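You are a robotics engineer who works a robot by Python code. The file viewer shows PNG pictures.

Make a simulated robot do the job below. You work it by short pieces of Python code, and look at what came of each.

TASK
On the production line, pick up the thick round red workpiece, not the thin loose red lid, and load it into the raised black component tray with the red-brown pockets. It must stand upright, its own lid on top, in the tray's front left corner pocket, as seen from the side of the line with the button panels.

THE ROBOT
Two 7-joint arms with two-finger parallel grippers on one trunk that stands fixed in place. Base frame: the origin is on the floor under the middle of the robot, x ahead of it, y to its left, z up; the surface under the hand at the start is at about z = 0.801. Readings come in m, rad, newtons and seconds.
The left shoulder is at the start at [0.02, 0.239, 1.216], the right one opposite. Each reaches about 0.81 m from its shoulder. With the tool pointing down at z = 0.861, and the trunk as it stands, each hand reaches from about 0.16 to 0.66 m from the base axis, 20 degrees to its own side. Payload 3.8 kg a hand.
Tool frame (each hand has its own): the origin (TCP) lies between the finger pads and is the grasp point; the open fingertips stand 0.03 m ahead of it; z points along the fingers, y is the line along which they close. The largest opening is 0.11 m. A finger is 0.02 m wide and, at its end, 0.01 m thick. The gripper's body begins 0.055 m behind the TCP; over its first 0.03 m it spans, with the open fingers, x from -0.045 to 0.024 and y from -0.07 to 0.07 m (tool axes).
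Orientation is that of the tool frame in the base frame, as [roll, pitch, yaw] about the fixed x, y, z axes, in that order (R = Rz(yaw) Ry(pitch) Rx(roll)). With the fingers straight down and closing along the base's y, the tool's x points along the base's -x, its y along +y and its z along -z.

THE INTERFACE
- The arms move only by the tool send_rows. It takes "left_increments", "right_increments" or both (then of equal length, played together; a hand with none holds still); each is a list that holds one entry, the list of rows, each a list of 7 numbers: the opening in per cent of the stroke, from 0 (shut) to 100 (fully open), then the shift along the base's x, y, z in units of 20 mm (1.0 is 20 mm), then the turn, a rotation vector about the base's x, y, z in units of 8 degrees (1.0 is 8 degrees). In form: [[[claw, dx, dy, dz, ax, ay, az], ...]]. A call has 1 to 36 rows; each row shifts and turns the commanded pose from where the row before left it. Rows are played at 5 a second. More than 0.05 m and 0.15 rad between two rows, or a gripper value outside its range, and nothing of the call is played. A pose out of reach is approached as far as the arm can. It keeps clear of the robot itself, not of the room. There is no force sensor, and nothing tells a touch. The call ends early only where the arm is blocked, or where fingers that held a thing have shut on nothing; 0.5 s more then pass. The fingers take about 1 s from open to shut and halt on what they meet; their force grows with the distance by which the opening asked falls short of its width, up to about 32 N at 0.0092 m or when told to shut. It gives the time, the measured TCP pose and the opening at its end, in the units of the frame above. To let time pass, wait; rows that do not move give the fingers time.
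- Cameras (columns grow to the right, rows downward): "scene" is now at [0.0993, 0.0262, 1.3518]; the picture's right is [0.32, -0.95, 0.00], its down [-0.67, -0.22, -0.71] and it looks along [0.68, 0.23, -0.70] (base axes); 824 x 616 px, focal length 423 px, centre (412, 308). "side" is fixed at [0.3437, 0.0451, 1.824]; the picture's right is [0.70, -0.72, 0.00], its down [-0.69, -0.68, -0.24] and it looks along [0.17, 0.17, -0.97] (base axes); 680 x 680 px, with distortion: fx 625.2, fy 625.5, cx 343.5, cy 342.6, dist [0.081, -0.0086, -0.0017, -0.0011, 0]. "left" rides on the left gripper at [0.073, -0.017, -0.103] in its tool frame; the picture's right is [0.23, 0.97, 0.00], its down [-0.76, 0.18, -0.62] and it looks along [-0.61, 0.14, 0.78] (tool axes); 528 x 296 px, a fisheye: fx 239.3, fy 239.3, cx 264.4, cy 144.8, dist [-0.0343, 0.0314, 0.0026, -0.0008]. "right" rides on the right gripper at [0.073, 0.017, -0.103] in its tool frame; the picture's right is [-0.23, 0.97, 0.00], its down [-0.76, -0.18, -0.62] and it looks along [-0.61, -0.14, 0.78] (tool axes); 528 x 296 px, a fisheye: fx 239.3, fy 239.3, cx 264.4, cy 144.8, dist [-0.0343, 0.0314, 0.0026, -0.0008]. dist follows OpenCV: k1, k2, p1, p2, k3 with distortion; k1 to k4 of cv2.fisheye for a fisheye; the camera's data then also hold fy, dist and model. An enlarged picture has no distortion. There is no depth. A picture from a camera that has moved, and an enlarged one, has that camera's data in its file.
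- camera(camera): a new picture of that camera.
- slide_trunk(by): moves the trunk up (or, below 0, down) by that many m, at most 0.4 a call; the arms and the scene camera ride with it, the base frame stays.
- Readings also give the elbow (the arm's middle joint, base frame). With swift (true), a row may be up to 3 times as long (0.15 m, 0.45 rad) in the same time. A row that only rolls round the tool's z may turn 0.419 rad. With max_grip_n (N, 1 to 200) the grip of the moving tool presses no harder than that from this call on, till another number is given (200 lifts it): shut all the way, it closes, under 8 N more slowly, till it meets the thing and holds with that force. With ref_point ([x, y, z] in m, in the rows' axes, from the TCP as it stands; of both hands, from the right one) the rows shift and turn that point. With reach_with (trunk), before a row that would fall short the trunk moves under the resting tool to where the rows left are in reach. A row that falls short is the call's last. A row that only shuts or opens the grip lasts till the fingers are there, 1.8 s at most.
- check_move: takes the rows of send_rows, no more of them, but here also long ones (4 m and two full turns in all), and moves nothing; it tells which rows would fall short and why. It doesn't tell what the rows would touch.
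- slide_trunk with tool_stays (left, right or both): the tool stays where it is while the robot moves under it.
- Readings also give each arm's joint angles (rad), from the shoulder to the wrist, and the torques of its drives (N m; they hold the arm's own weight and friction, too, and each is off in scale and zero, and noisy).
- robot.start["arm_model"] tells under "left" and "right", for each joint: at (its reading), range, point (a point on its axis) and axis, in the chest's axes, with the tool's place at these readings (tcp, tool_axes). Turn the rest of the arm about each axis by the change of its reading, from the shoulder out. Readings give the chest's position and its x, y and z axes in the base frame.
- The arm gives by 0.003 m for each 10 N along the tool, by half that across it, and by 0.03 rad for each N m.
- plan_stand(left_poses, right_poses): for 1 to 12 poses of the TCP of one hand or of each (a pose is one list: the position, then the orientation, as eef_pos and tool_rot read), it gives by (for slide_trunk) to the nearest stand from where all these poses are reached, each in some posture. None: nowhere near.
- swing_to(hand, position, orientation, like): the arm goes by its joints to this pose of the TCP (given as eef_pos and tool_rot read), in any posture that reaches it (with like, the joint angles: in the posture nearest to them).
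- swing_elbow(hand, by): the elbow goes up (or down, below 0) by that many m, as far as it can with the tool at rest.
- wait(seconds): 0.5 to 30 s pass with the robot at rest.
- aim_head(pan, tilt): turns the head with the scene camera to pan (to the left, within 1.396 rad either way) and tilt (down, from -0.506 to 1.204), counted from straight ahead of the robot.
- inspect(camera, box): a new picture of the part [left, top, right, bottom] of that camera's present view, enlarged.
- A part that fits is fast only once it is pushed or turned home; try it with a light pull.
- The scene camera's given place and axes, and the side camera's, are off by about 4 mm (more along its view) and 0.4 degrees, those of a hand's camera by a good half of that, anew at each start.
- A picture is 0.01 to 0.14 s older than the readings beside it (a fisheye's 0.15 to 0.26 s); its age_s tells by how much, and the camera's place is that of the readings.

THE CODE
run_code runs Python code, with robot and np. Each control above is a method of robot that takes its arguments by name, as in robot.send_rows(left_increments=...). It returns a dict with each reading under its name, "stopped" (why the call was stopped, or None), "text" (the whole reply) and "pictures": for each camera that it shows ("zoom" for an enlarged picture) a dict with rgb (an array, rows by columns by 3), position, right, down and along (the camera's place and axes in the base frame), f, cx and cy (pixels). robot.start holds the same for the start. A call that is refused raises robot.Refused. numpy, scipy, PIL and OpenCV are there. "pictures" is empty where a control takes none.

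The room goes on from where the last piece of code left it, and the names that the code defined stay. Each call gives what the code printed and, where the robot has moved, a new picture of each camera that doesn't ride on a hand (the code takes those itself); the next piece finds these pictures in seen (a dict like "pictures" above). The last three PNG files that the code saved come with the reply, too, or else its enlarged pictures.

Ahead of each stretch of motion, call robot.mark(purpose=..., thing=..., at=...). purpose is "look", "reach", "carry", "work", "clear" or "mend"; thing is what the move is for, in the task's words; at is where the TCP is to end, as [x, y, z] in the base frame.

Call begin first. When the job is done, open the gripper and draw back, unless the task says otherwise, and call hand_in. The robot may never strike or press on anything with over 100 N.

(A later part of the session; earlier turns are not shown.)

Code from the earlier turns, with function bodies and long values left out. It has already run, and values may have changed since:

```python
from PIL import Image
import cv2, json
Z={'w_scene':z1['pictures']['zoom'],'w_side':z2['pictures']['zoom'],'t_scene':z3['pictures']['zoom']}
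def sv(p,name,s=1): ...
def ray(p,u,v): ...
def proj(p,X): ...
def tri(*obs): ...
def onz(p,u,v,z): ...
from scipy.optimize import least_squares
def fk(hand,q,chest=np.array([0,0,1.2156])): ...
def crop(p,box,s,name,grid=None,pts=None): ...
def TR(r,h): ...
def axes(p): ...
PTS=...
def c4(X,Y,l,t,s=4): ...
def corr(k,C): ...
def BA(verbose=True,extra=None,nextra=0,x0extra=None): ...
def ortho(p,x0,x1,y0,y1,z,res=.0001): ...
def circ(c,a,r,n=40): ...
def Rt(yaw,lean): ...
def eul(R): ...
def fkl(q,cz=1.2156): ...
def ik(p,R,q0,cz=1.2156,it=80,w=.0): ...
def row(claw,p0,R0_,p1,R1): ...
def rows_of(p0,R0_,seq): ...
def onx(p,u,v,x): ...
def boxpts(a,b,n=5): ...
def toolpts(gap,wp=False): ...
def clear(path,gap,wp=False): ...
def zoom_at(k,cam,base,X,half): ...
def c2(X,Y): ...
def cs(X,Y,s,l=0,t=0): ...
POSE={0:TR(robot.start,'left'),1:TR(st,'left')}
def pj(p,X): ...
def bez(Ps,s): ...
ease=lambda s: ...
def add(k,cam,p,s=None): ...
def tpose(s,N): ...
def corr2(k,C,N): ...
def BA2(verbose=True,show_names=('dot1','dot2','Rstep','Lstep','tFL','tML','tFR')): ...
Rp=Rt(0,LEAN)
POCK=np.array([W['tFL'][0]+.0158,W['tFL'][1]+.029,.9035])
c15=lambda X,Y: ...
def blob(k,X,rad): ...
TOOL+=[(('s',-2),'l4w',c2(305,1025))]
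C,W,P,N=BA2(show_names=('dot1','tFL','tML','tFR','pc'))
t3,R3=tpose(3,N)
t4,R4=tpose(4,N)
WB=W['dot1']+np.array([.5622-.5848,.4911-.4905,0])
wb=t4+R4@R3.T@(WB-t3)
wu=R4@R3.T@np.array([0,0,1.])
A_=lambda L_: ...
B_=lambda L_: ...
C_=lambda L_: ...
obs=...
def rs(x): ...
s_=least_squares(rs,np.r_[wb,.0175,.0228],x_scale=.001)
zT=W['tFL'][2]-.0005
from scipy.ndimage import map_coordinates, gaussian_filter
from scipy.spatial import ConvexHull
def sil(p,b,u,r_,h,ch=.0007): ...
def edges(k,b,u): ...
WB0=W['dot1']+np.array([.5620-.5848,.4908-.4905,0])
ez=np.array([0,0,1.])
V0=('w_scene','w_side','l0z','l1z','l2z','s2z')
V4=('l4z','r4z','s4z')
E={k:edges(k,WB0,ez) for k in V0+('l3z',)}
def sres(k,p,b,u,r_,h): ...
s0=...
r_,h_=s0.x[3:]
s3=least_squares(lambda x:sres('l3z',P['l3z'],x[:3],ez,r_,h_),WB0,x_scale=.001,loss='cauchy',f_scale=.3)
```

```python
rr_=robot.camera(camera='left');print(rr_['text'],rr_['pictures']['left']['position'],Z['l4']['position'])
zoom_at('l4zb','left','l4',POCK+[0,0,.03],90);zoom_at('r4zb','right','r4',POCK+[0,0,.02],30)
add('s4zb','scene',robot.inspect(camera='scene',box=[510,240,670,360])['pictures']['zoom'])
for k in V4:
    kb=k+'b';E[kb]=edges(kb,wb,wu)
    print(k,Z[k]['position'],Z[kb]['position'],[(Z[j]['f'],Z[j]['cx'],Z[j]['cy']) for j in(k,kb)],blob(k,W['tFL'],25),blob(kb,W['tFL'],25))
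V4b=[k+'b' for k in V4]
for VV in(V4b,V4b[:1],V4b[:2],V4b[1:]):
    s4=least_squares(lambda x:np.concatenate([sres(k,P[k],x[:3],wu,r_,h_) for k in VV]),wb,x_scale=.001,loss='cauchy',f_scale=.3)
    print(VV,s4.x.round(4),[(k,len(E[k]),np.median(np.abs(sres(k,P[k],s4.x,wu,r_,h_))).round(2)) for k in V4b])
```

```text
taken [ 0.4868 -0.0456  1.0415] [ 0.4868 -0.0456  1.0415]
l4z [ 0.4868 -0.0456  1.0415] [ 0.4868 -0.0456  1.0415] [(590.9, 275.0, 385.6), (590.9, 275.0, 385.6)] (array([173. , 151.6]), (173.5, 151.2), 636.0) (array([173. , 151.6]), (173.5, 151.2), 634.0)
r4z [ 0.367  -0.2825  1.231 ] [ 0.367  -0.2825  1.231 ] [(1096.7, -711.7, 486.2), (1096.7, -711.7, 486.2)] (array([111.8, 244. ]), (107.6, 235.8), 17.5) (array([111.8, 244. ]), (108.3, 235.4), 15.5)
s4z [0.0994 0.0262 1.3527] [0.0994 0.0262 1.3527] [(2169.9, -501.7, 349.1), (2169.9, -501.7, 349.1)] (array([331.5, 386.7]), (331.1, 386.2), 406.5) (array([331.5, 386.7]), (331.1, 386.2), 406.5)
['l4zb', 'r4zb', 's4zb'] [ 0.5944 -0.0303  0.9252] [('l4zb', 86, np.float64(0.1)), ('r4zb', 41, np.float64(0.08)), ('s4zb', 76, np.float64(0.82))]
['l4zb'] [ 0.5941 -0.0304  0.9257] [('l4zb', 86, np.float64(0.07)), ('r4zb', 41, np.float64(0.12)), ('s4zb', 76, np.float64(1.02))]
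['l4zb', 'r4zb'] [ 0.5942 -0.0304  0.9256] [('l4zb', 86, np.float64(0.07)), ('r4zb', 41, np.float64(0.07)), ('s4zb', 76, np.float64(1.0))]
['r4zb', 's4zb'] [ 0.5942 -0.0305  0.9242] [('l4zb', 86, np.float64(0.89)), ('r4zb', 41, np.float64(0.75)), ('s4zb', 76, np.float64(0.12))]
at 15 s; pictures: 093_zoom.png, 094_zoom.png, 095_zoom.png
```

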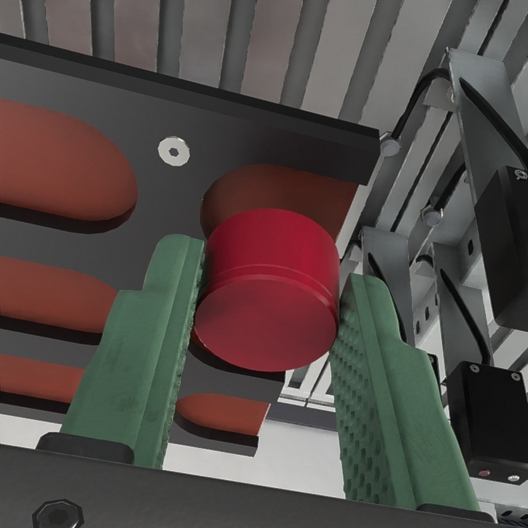

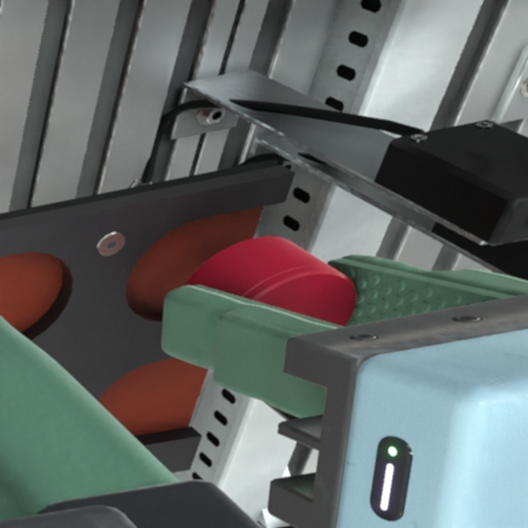

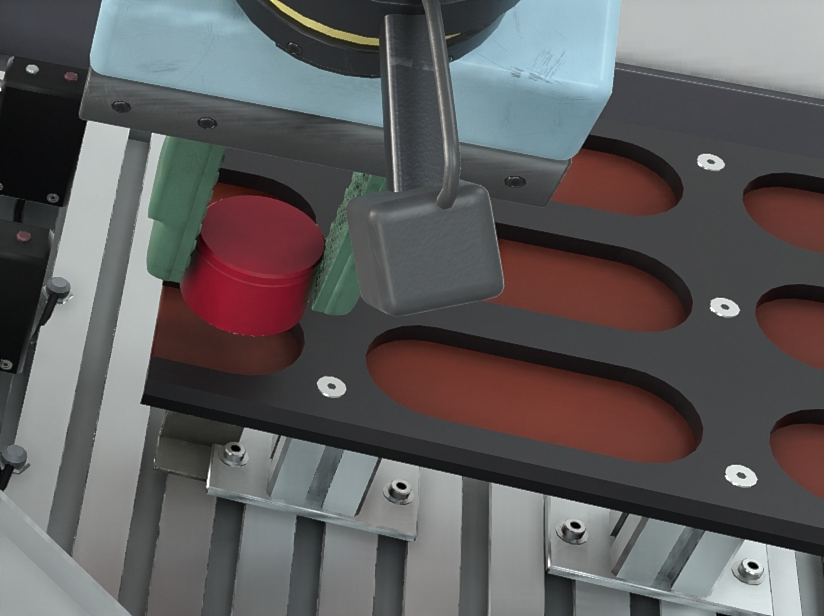

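```python
dl=np.array([.0022,-.0011,-.0135])
fr=[.25,.65,.92,1.0]
L=rows_of(np.zeros(3),Rp,[(0,dl*f,Rp) for f in fr])
robot.mark(purpose='carry',thing="thick round red workpiece into the tray's front left corner pocket",at=[float(x) for x in t4+[.0024,-.0011,-.0225]])
st=robot.send_rows(left_increments=[L]);print(st['text'],st['stopped'])
CUR=5;POSE[5]=TR(st,'left')
add('l5','left',robot.camera(camera='left')['pictures']['left'])
zoom_at('l5z','left','l4',POCK+[0,0,.03],90);zoom_at('r5z','right','r4',POCK+[0,0,.02],30)
add('l5w','left',robot.inspect(camera='left',box=[90,0,270,180])['pictures']['zoom'])
add('s5z','scene',robot.inspect(camera='scene',box=[510,240,670,360])['pictures']['zoom'])
crop(Z['l5z'],(0,0,528,528),2,'a.png',50);crop(Z['r5z'],(0,0,528,528),2,'b.png',50);crop(Z['l5w'],(0,0,528,528),2,'c.png',50)
```

```text
t: 16.4
left_eef_pos: [0.59, -0.0315, 0.9497]
left_tool_rot: [-3.137, 0.294, 3.14]
left_finger_gap: 0.0341
left_joint angles: [1.381, -0.059, -1.513, 0.871, 1.141, -1.325, 0.967]
left_joint torques: [18.9, -1.23, 5.7, 1.49, -0.27, 0.15, 0.02]
left_elbow: [0.3344, 0.1897, 1.1609]
right_eef_pos: [0.4411, -0.2988, 1.1292]
right_tool_rot: [-3.141, 0.0, 3.14]
right_finger_gap: 0.1101
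right_joint angles: [1.7, 0.979, -1.426, 1.777, -1.445, 1.801, -2.325]
right_joint torques: [16.06, -1.29, 9.91, 0.25, -0.01, 0.07, 0.0]
right_elbow: [0.2212, -0.4896, 1.2485]
left joints allow a turn about the tool's z of: [4.014, -2.094]
trunk travel left (down, up): [-0.313, 0.257]
chest position: [0.0001, 0.0006, 1.2167]
chest axes: [[1.0, 0.0, 0.0], [0.0, 1.0, 0.0], [0.0, 0.0, 1.0]]
head pan, tilt: [0.323, 0.777] None
at 16 s; pictures: scene, side, a.png, b.png, c.png
```

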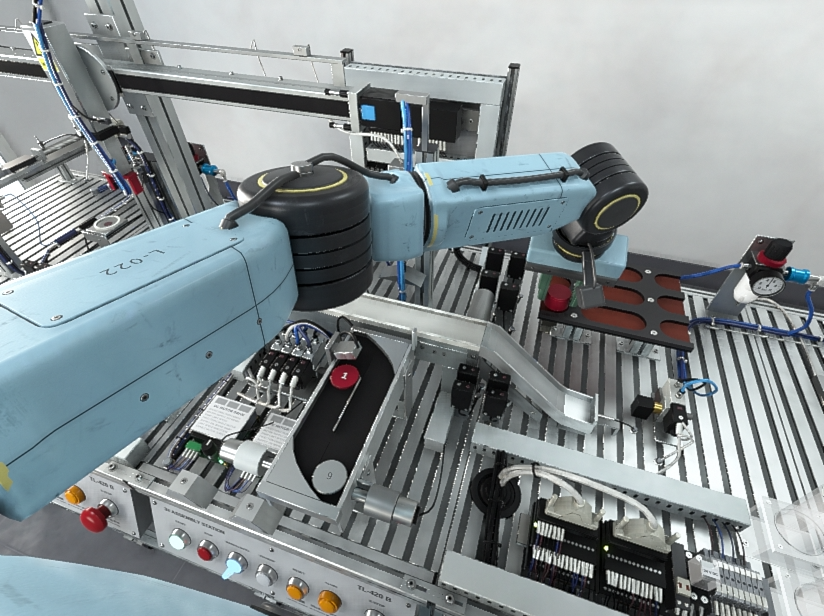

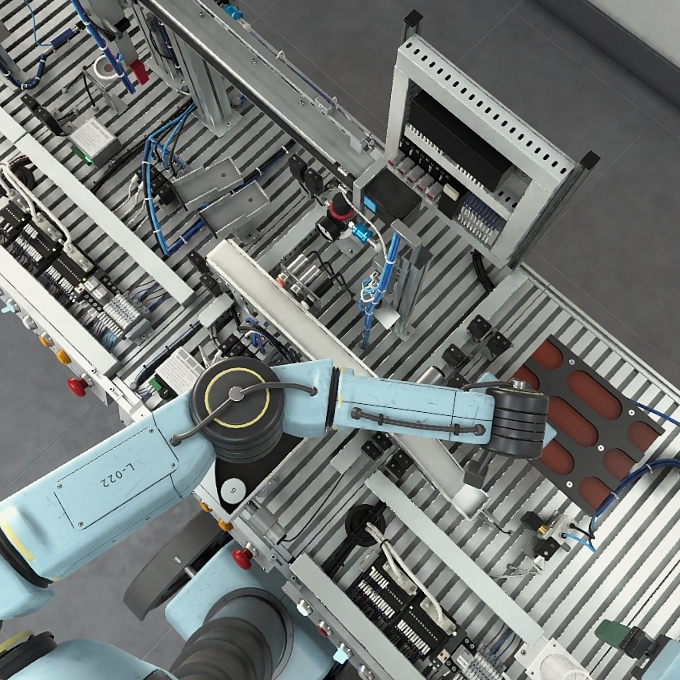

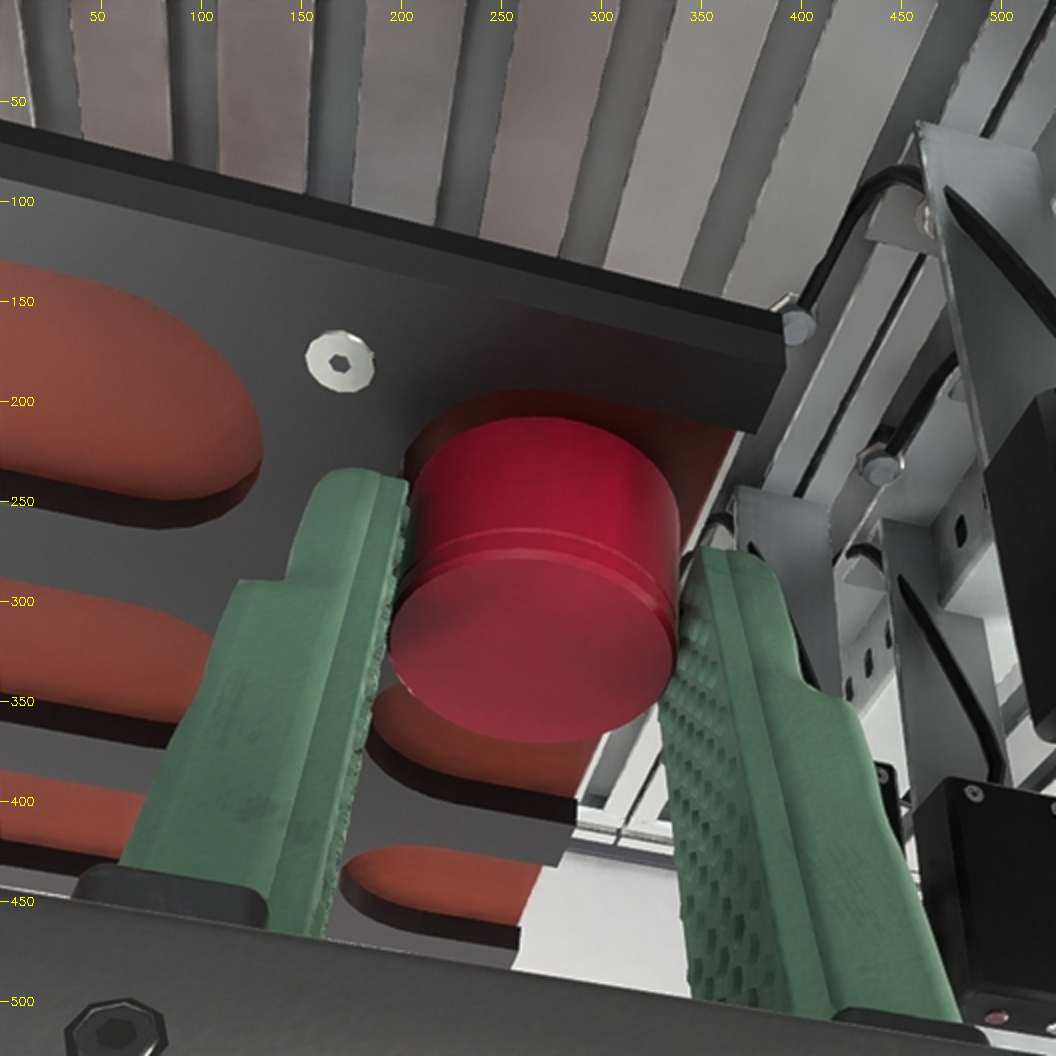

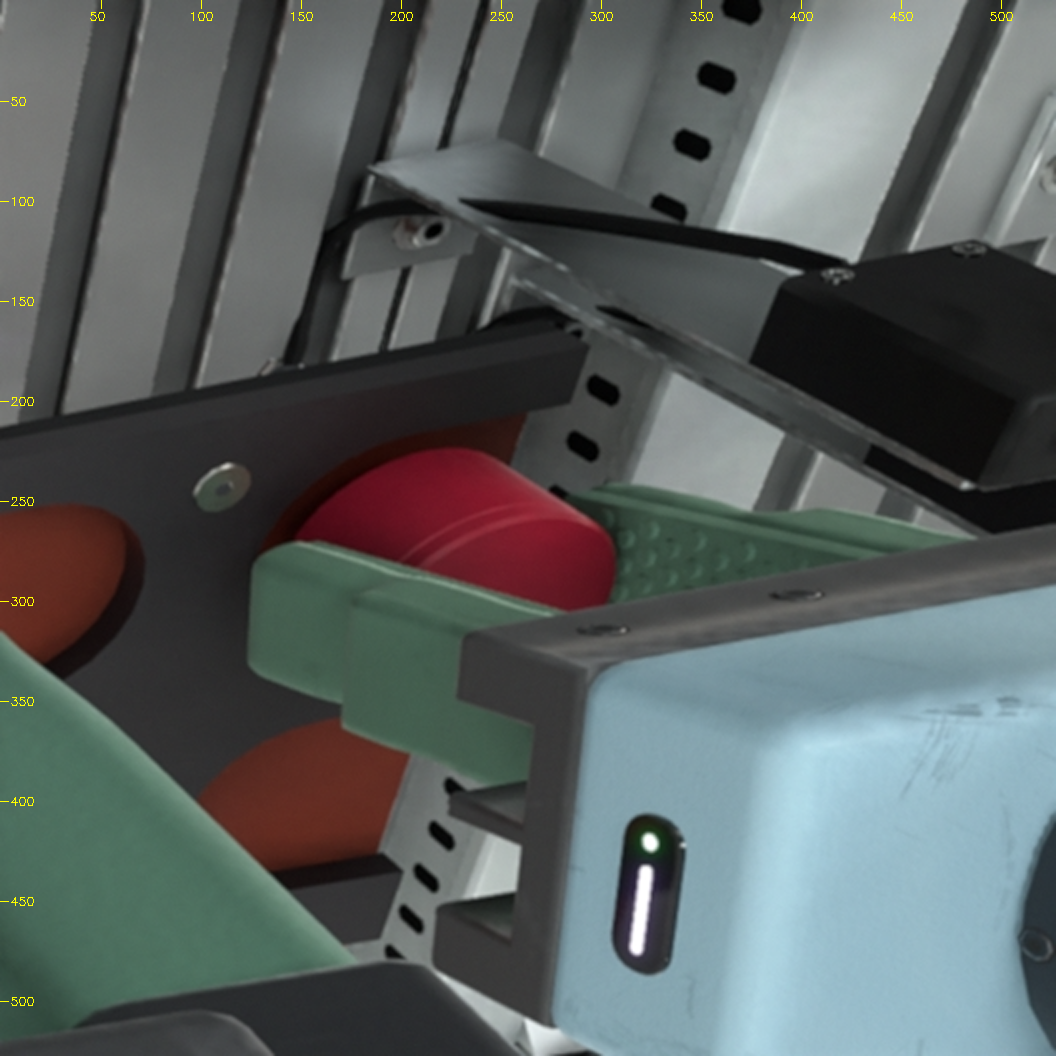

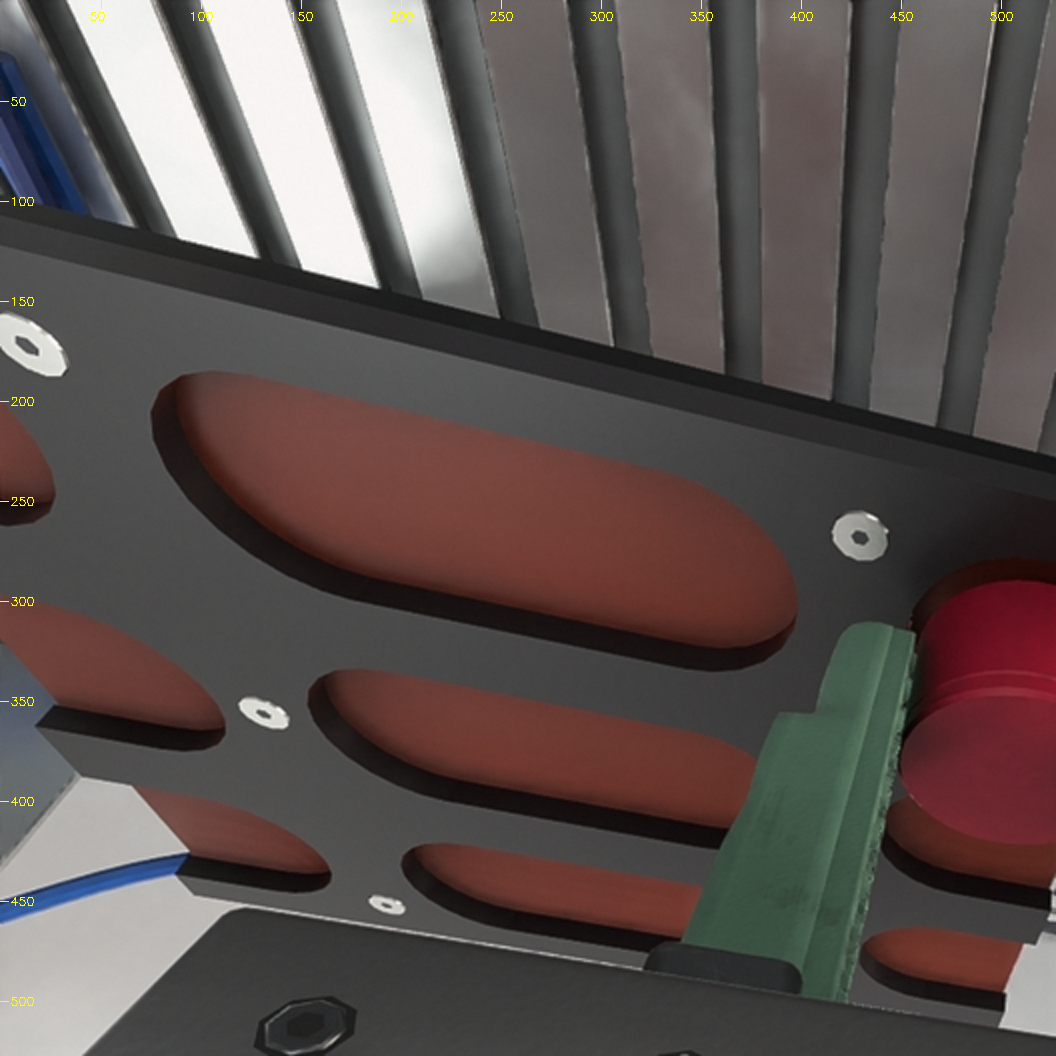

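```python
ob5=[('tFL','l5z',c2(339.5,363)),('pc','l5z',c2(755,433)),('tFL','l5w',c2(860,537)),('tFR','l5w',c2(27,345)),('tMR','l5w',c2(264,713)),('tBR','l5w',c2(387,905))]
def rp_(n):
    N[('left',5)]=n
    return np.r_[np.concatenate([pj(corr2(k,C,N),W[a])-uv for a,k,uv in ob5])/.5,n[:3]/.001,(n[3:]-N[('left',4)][3:])/.001]
sN=least_squares(rp_,np.zeros(6),x_scale=.001);N[('left',5)]=sN.x;print((sN.x*1000).round(2),np.abs(sN.fun).max())
for k in('l5z','l5w'): P[k]=corr2(k,C,N)
for a,b in(('r5z','r4z'),('s5z','s4z')): P[a]=dict(P[b],rgb=Z[a]['rgb'])
print(blob('s5z',W['tFL'],25))
V5=('l5z','r5z','s5z');b0=np.array([.5975,-.0315,.9115])
for k in V5: E[k]=edges(k,b0,wu)
for VV in(V5,V5[:1],V5[:2],V5[1:]):
    s5=least_squares(lambda x:np.concatenate([sres(k,P[k],x[:3],wu,r_,h_) for k in VV]),b0,x_scale=.001,loss='cauchy',f_scale=.3)
    print(VV,s5.x.round(4),[(k,len(E[k]),np.median(np.abs(sres(k,P[k],s5.x,wu,r_,h_))).round(2)) for k in V5])
t5,R5=tpose(5,N);print(t5,'low tip corner',t5+R5@[.01,0,.03])
```

```text
[-0.93 -0.15 -1.18  0.22 -1.56 -0.63] 1.7263536924999698
(array([331.5, 386.7]), (331.2, 386.2), 400.5)
('l5z', 'r5z', 's5z') [ 0.5971 -0.0319  0.9104] [('l5z', 81, np.float64(0.07)), ('r5z', 39, np.float64(0.18)), ('s5z', 76, np.float64(0.1))]
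('l5z',) [ 0.5968 -0.0319  0.9107] [('l5z', 81, np.float64(0.05)), ('r5z', 39, np.float64(0.37)), ('s5z', 76, np.float64(0.12))]
('l5z', 'r5z') [ 0.5971 -0.032   0.9104] [('l5z', 81, np.float64(0.08)), ('r5z', 39, np.float64(0.15)), ('s5z', 76, np.float64(0.16))]
('r5z', 's5z') [ 0.5972 -0.0319  0.9104] [('l5z', 81, np.float64(0.08)), ('r5z', 39, np.float64(0.21)), ('s5z', 76, np.float64(0.1))]
[ 0.58906714 -0.03165387  0.94852359] low tip corner [ 0.58823873 -0.0317826   0.91691193]
at 16 s; pictures: none, as the robot has not moved
```

```python
dl=np.array([0,.0002,-.008])
L=rows_of(np.zeros(3),Rp,[(0,dl*f,Rp) for f in(.35,.8,1.0)])
robot.mark(purpose='carry',thing="thick round red workpiece into the tray's front left corner pocket",at=[float(x) for x in t5+dl])
st=robot.send_rows(left_increments=[L]);print(st['left_eef_pos'],st['left_finger_gap'],st['left_joint torques'],st['stopped'])
CUR=6;POSE[6]=TR(st,'left')
zoom_at('l6z','left','l4',POCK+[0,0,.03],90);zoom_at('r6z','right','r4',POCK+[0,0,.02],30)
add('s6z','scene',robot.inspect(camera='scene',box=[510,240,670,360])['pictures']['zoom'])
for a,b in(('r6z','r4z'),('s6z','s4z')): P[a]=dict(P[b],rgb=Z[a]['rgb'])
bf=np.array([.5971,-.0317,.9025])
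crop(Z['l6z'],(100,130,430,430),3,'a.png',50);crop(Z['r6z'],(80,150,380,380),3,'b.png',50,pts=sil(P['r6z'],bf,ez,r_,h_)[0][::2]);crop(Z['s6z'],(120,170,380,420),3,'c.png',50,pts=sil(P['s6z'],bf,ez,r_,h_)[0][::2])
```

```text
[0.5911, -0.0306, 0.9414] 0.0341 [17.56, -1.8, 5.07, 0.95, -0.25, 0.2, -0.06] None
at 17 s; pictures: scene, side, a.png, b.png, c.png
```

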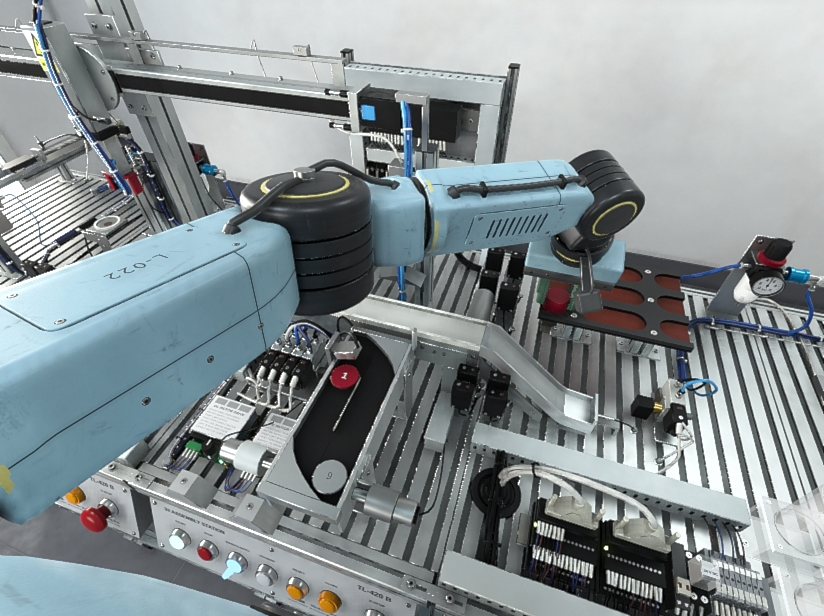

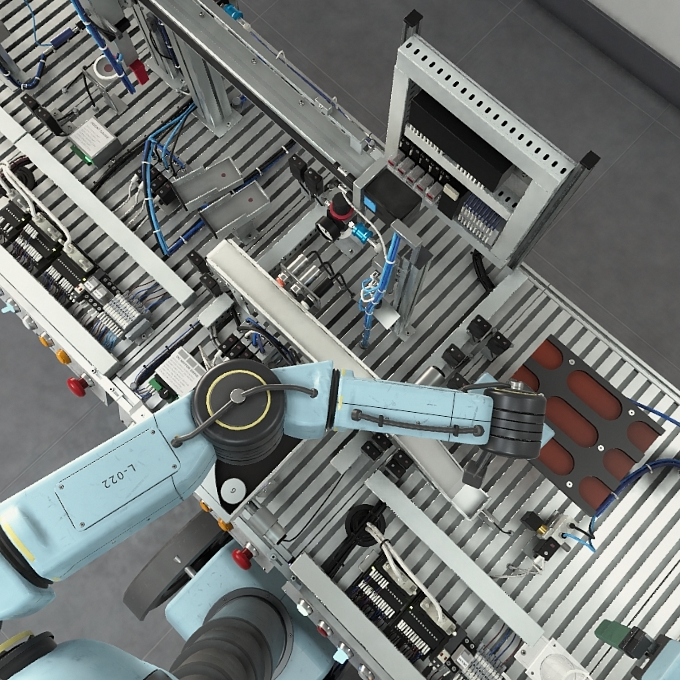

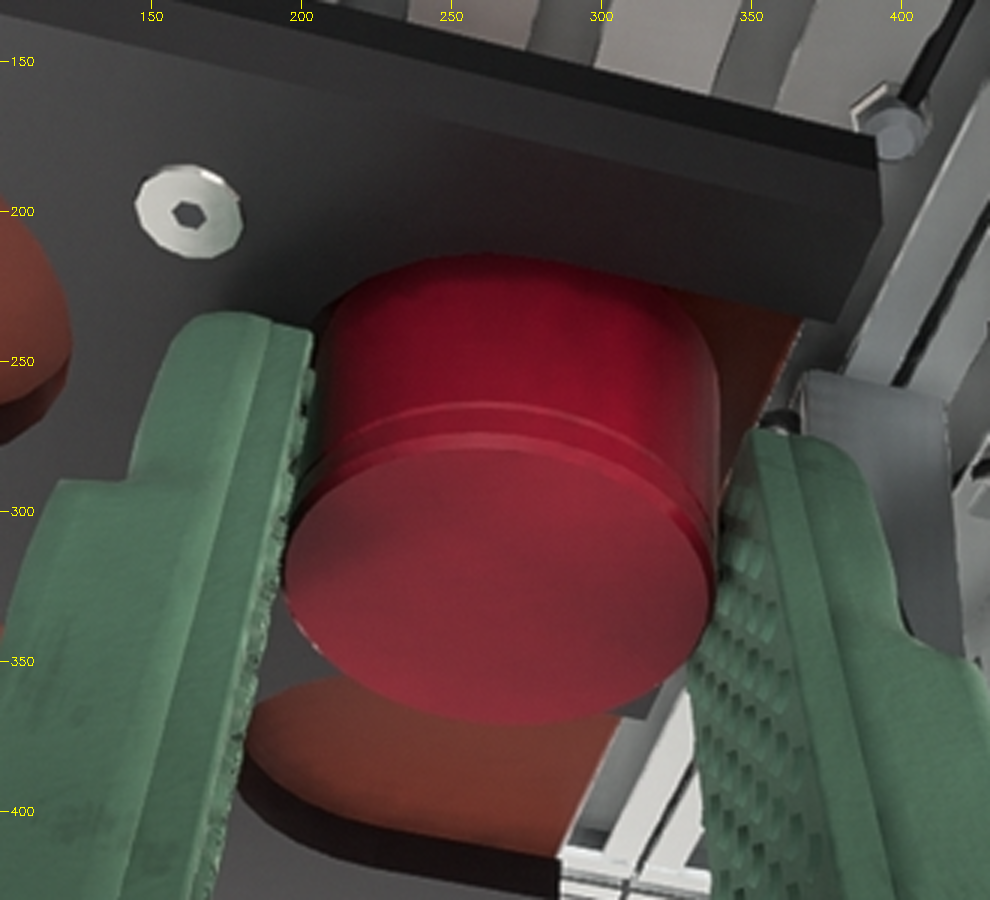

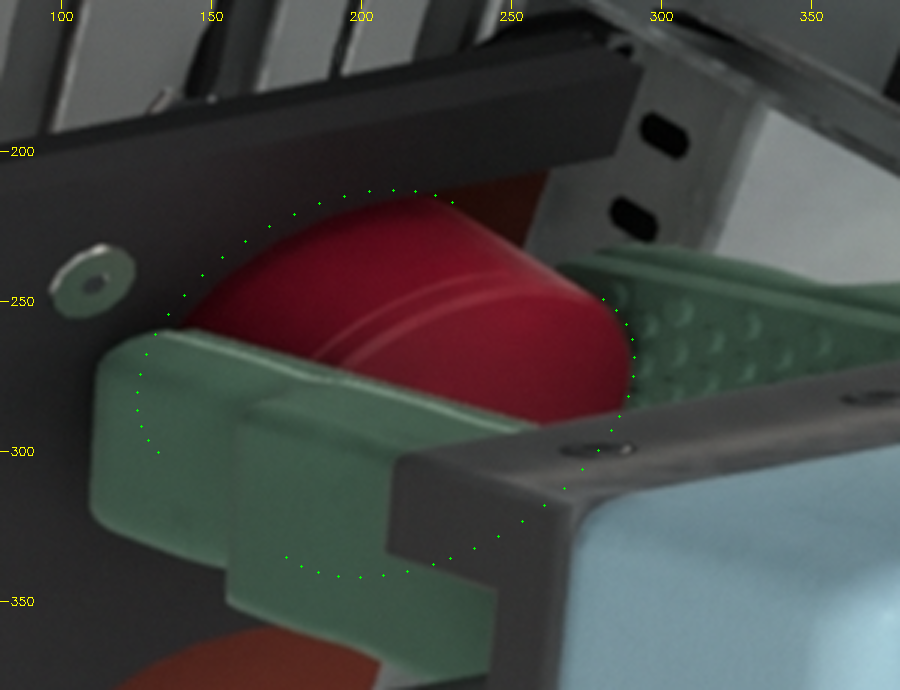

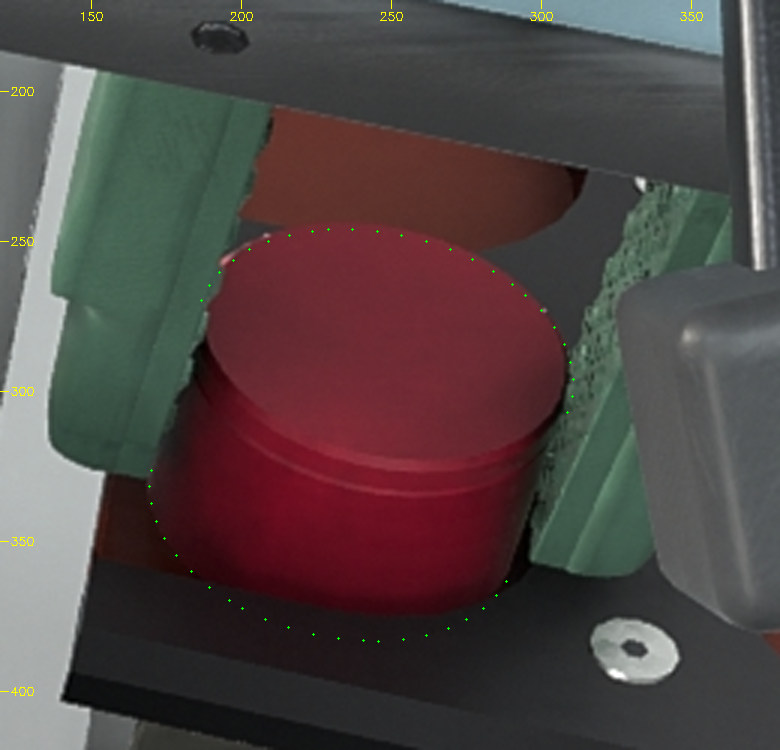

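```python
p6=np.array(st['left_eef_pos']);end=np.array([-.075,0,.12])
n=9
seq=[(45,np.zeros(3),Rp)]+[(45,bez([[0,0,0],[0,0,.05],[-.02,0,.09],end],ease((i+1)/n)),Rp) for i in range(n)]
print(clear([(p6+p,R) for _,p,R in seq],.05))
robot.mark(purpose='clear',thing='thick round red workpiece',at=[float(x) for x in p6+end])
st=robot.send_rows(left_increments=[rows_of(np.zeros(3),Rp,seq)]);print(st['left_eef_pos'],st['left_finger_gap'],st['stopped'])
CUR=7;POSE[7]=TR(st,'left')
add('l7','left',robot.camera(camera='left')['pictures']['left'])
zoom_at('l7z','left','l7',POCK+[0,0,.01],50);zoom_at('r7z','right','r4',POCK+[0,0,.02],30)
add('s7z','scene',robot.inspect(camera='scene',box=[510,240,670,360])['pictures']['zoom'])
for a,b in(('r7z','r4z'),('s7z','s4z')): P[a]=dict(P[b],rgb=Z[a]['rgb'])
sv(Z['l7z'],'a.png',1.7);crop(Z['r7z'],(80,150,380,380),3,'b.png',50,pts=sil(P['r7z'],bf,ez,r_,h_)[0][::2]);crop(Z['s7z'],(0,0,824,616),1.5,'c.png',pts=sil(P['s7z'],bf,ez,r_,h_)[0][::3])
```

```text
{'conv': (0.067, 0), 'tsens': (0.012, 3)}
[0.5148, -0.0311, 1.0597] 0.0493 None
at 20 s; pictures: scene, side, a.png, b.png, c.png
```

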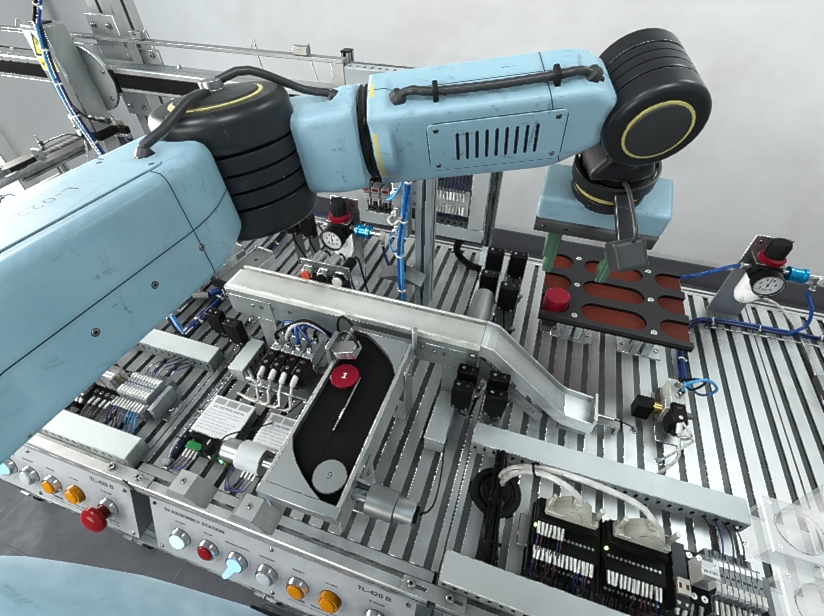

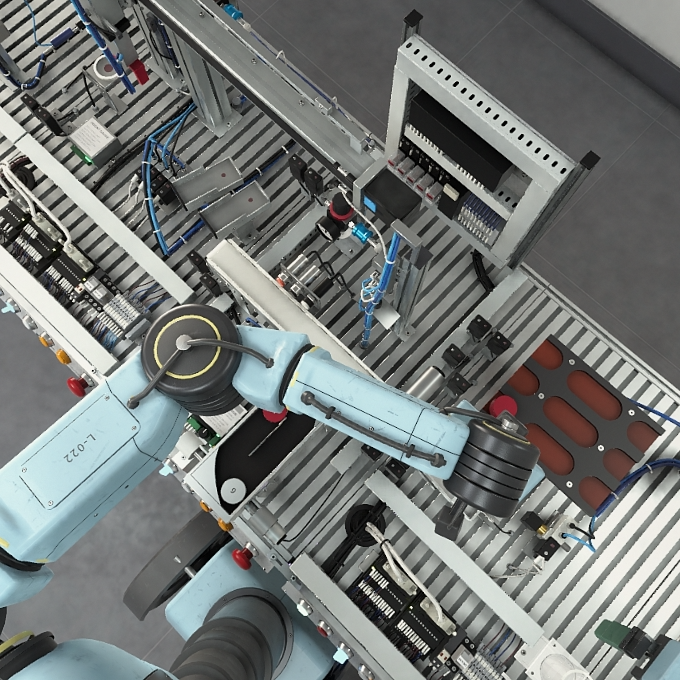

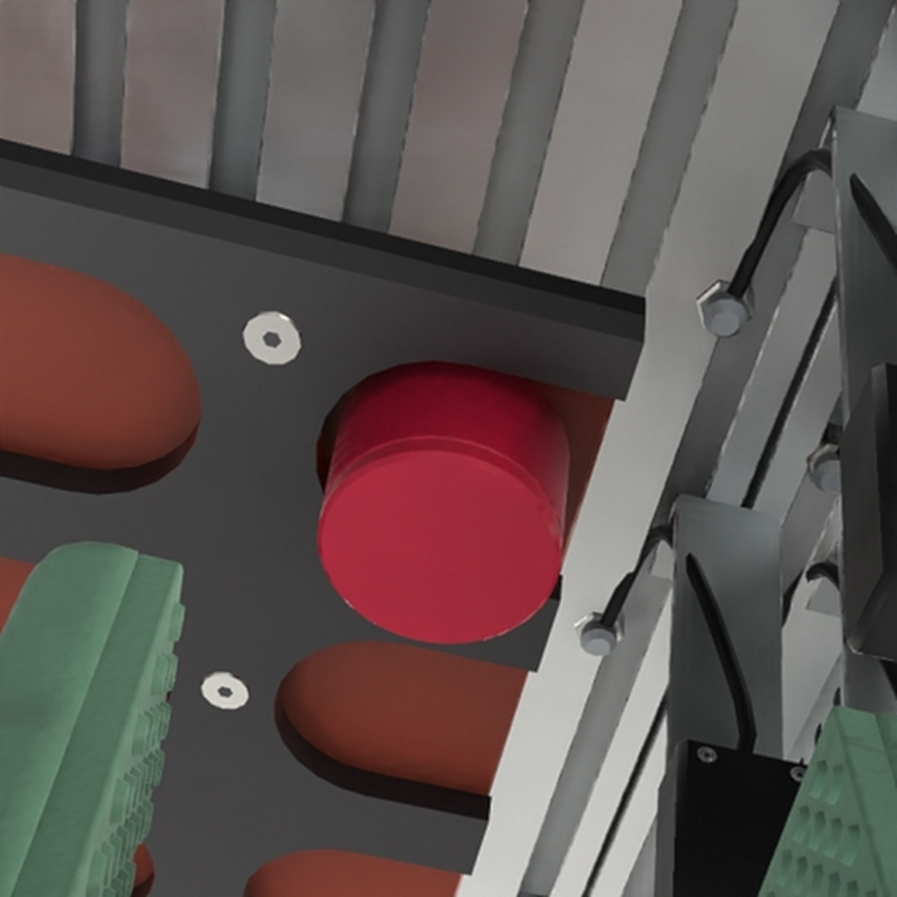

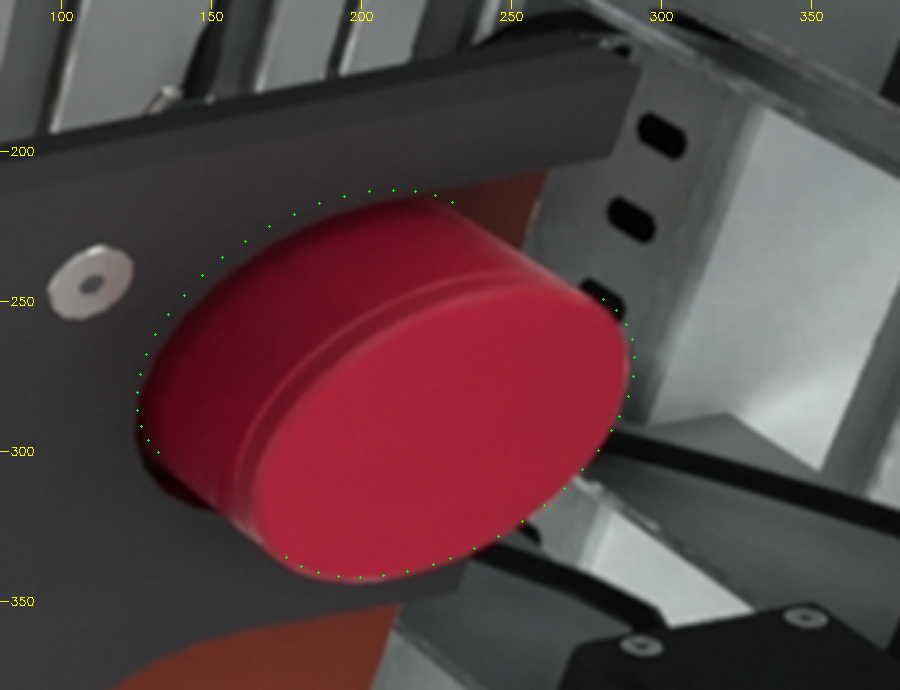

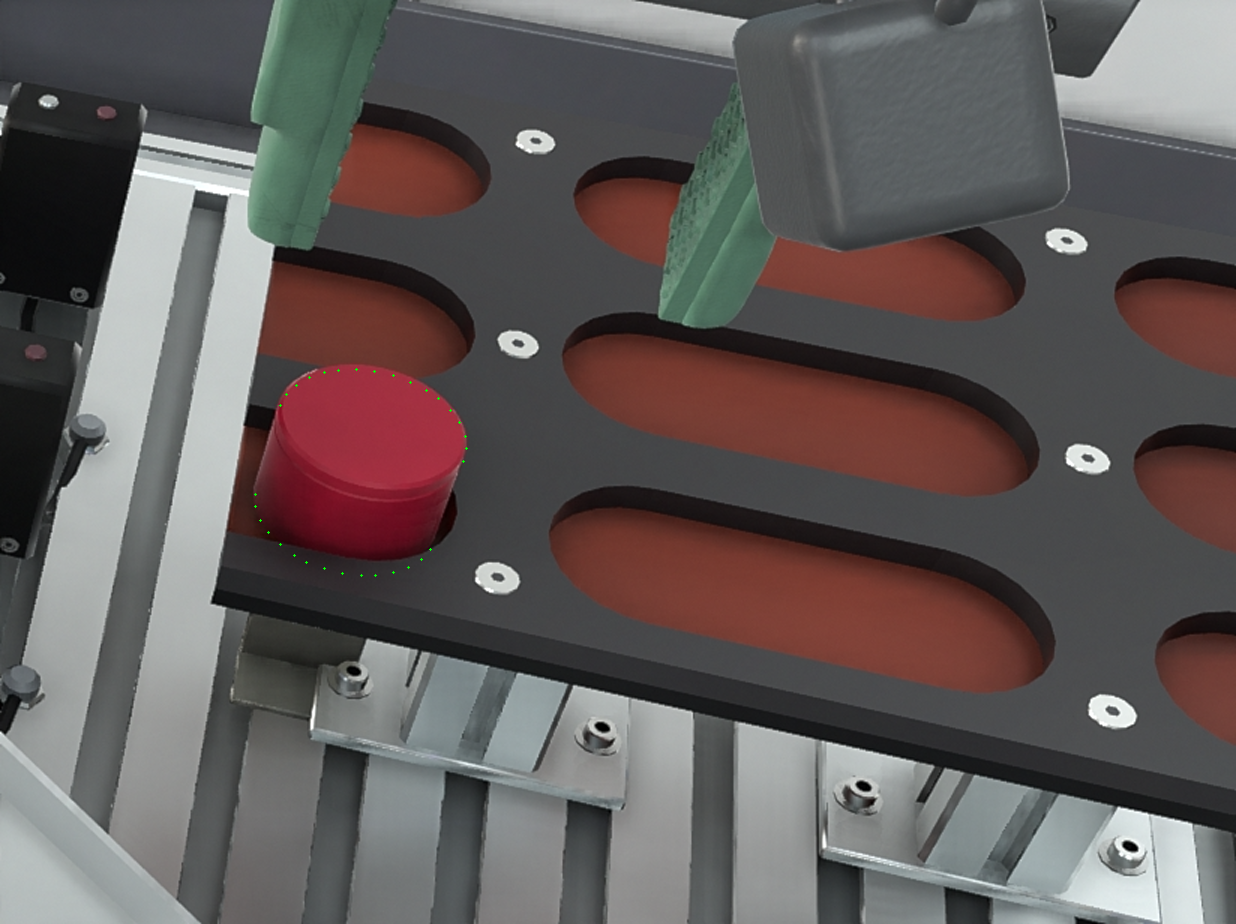

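Request:
hand_in()

```text
Handed in.
```

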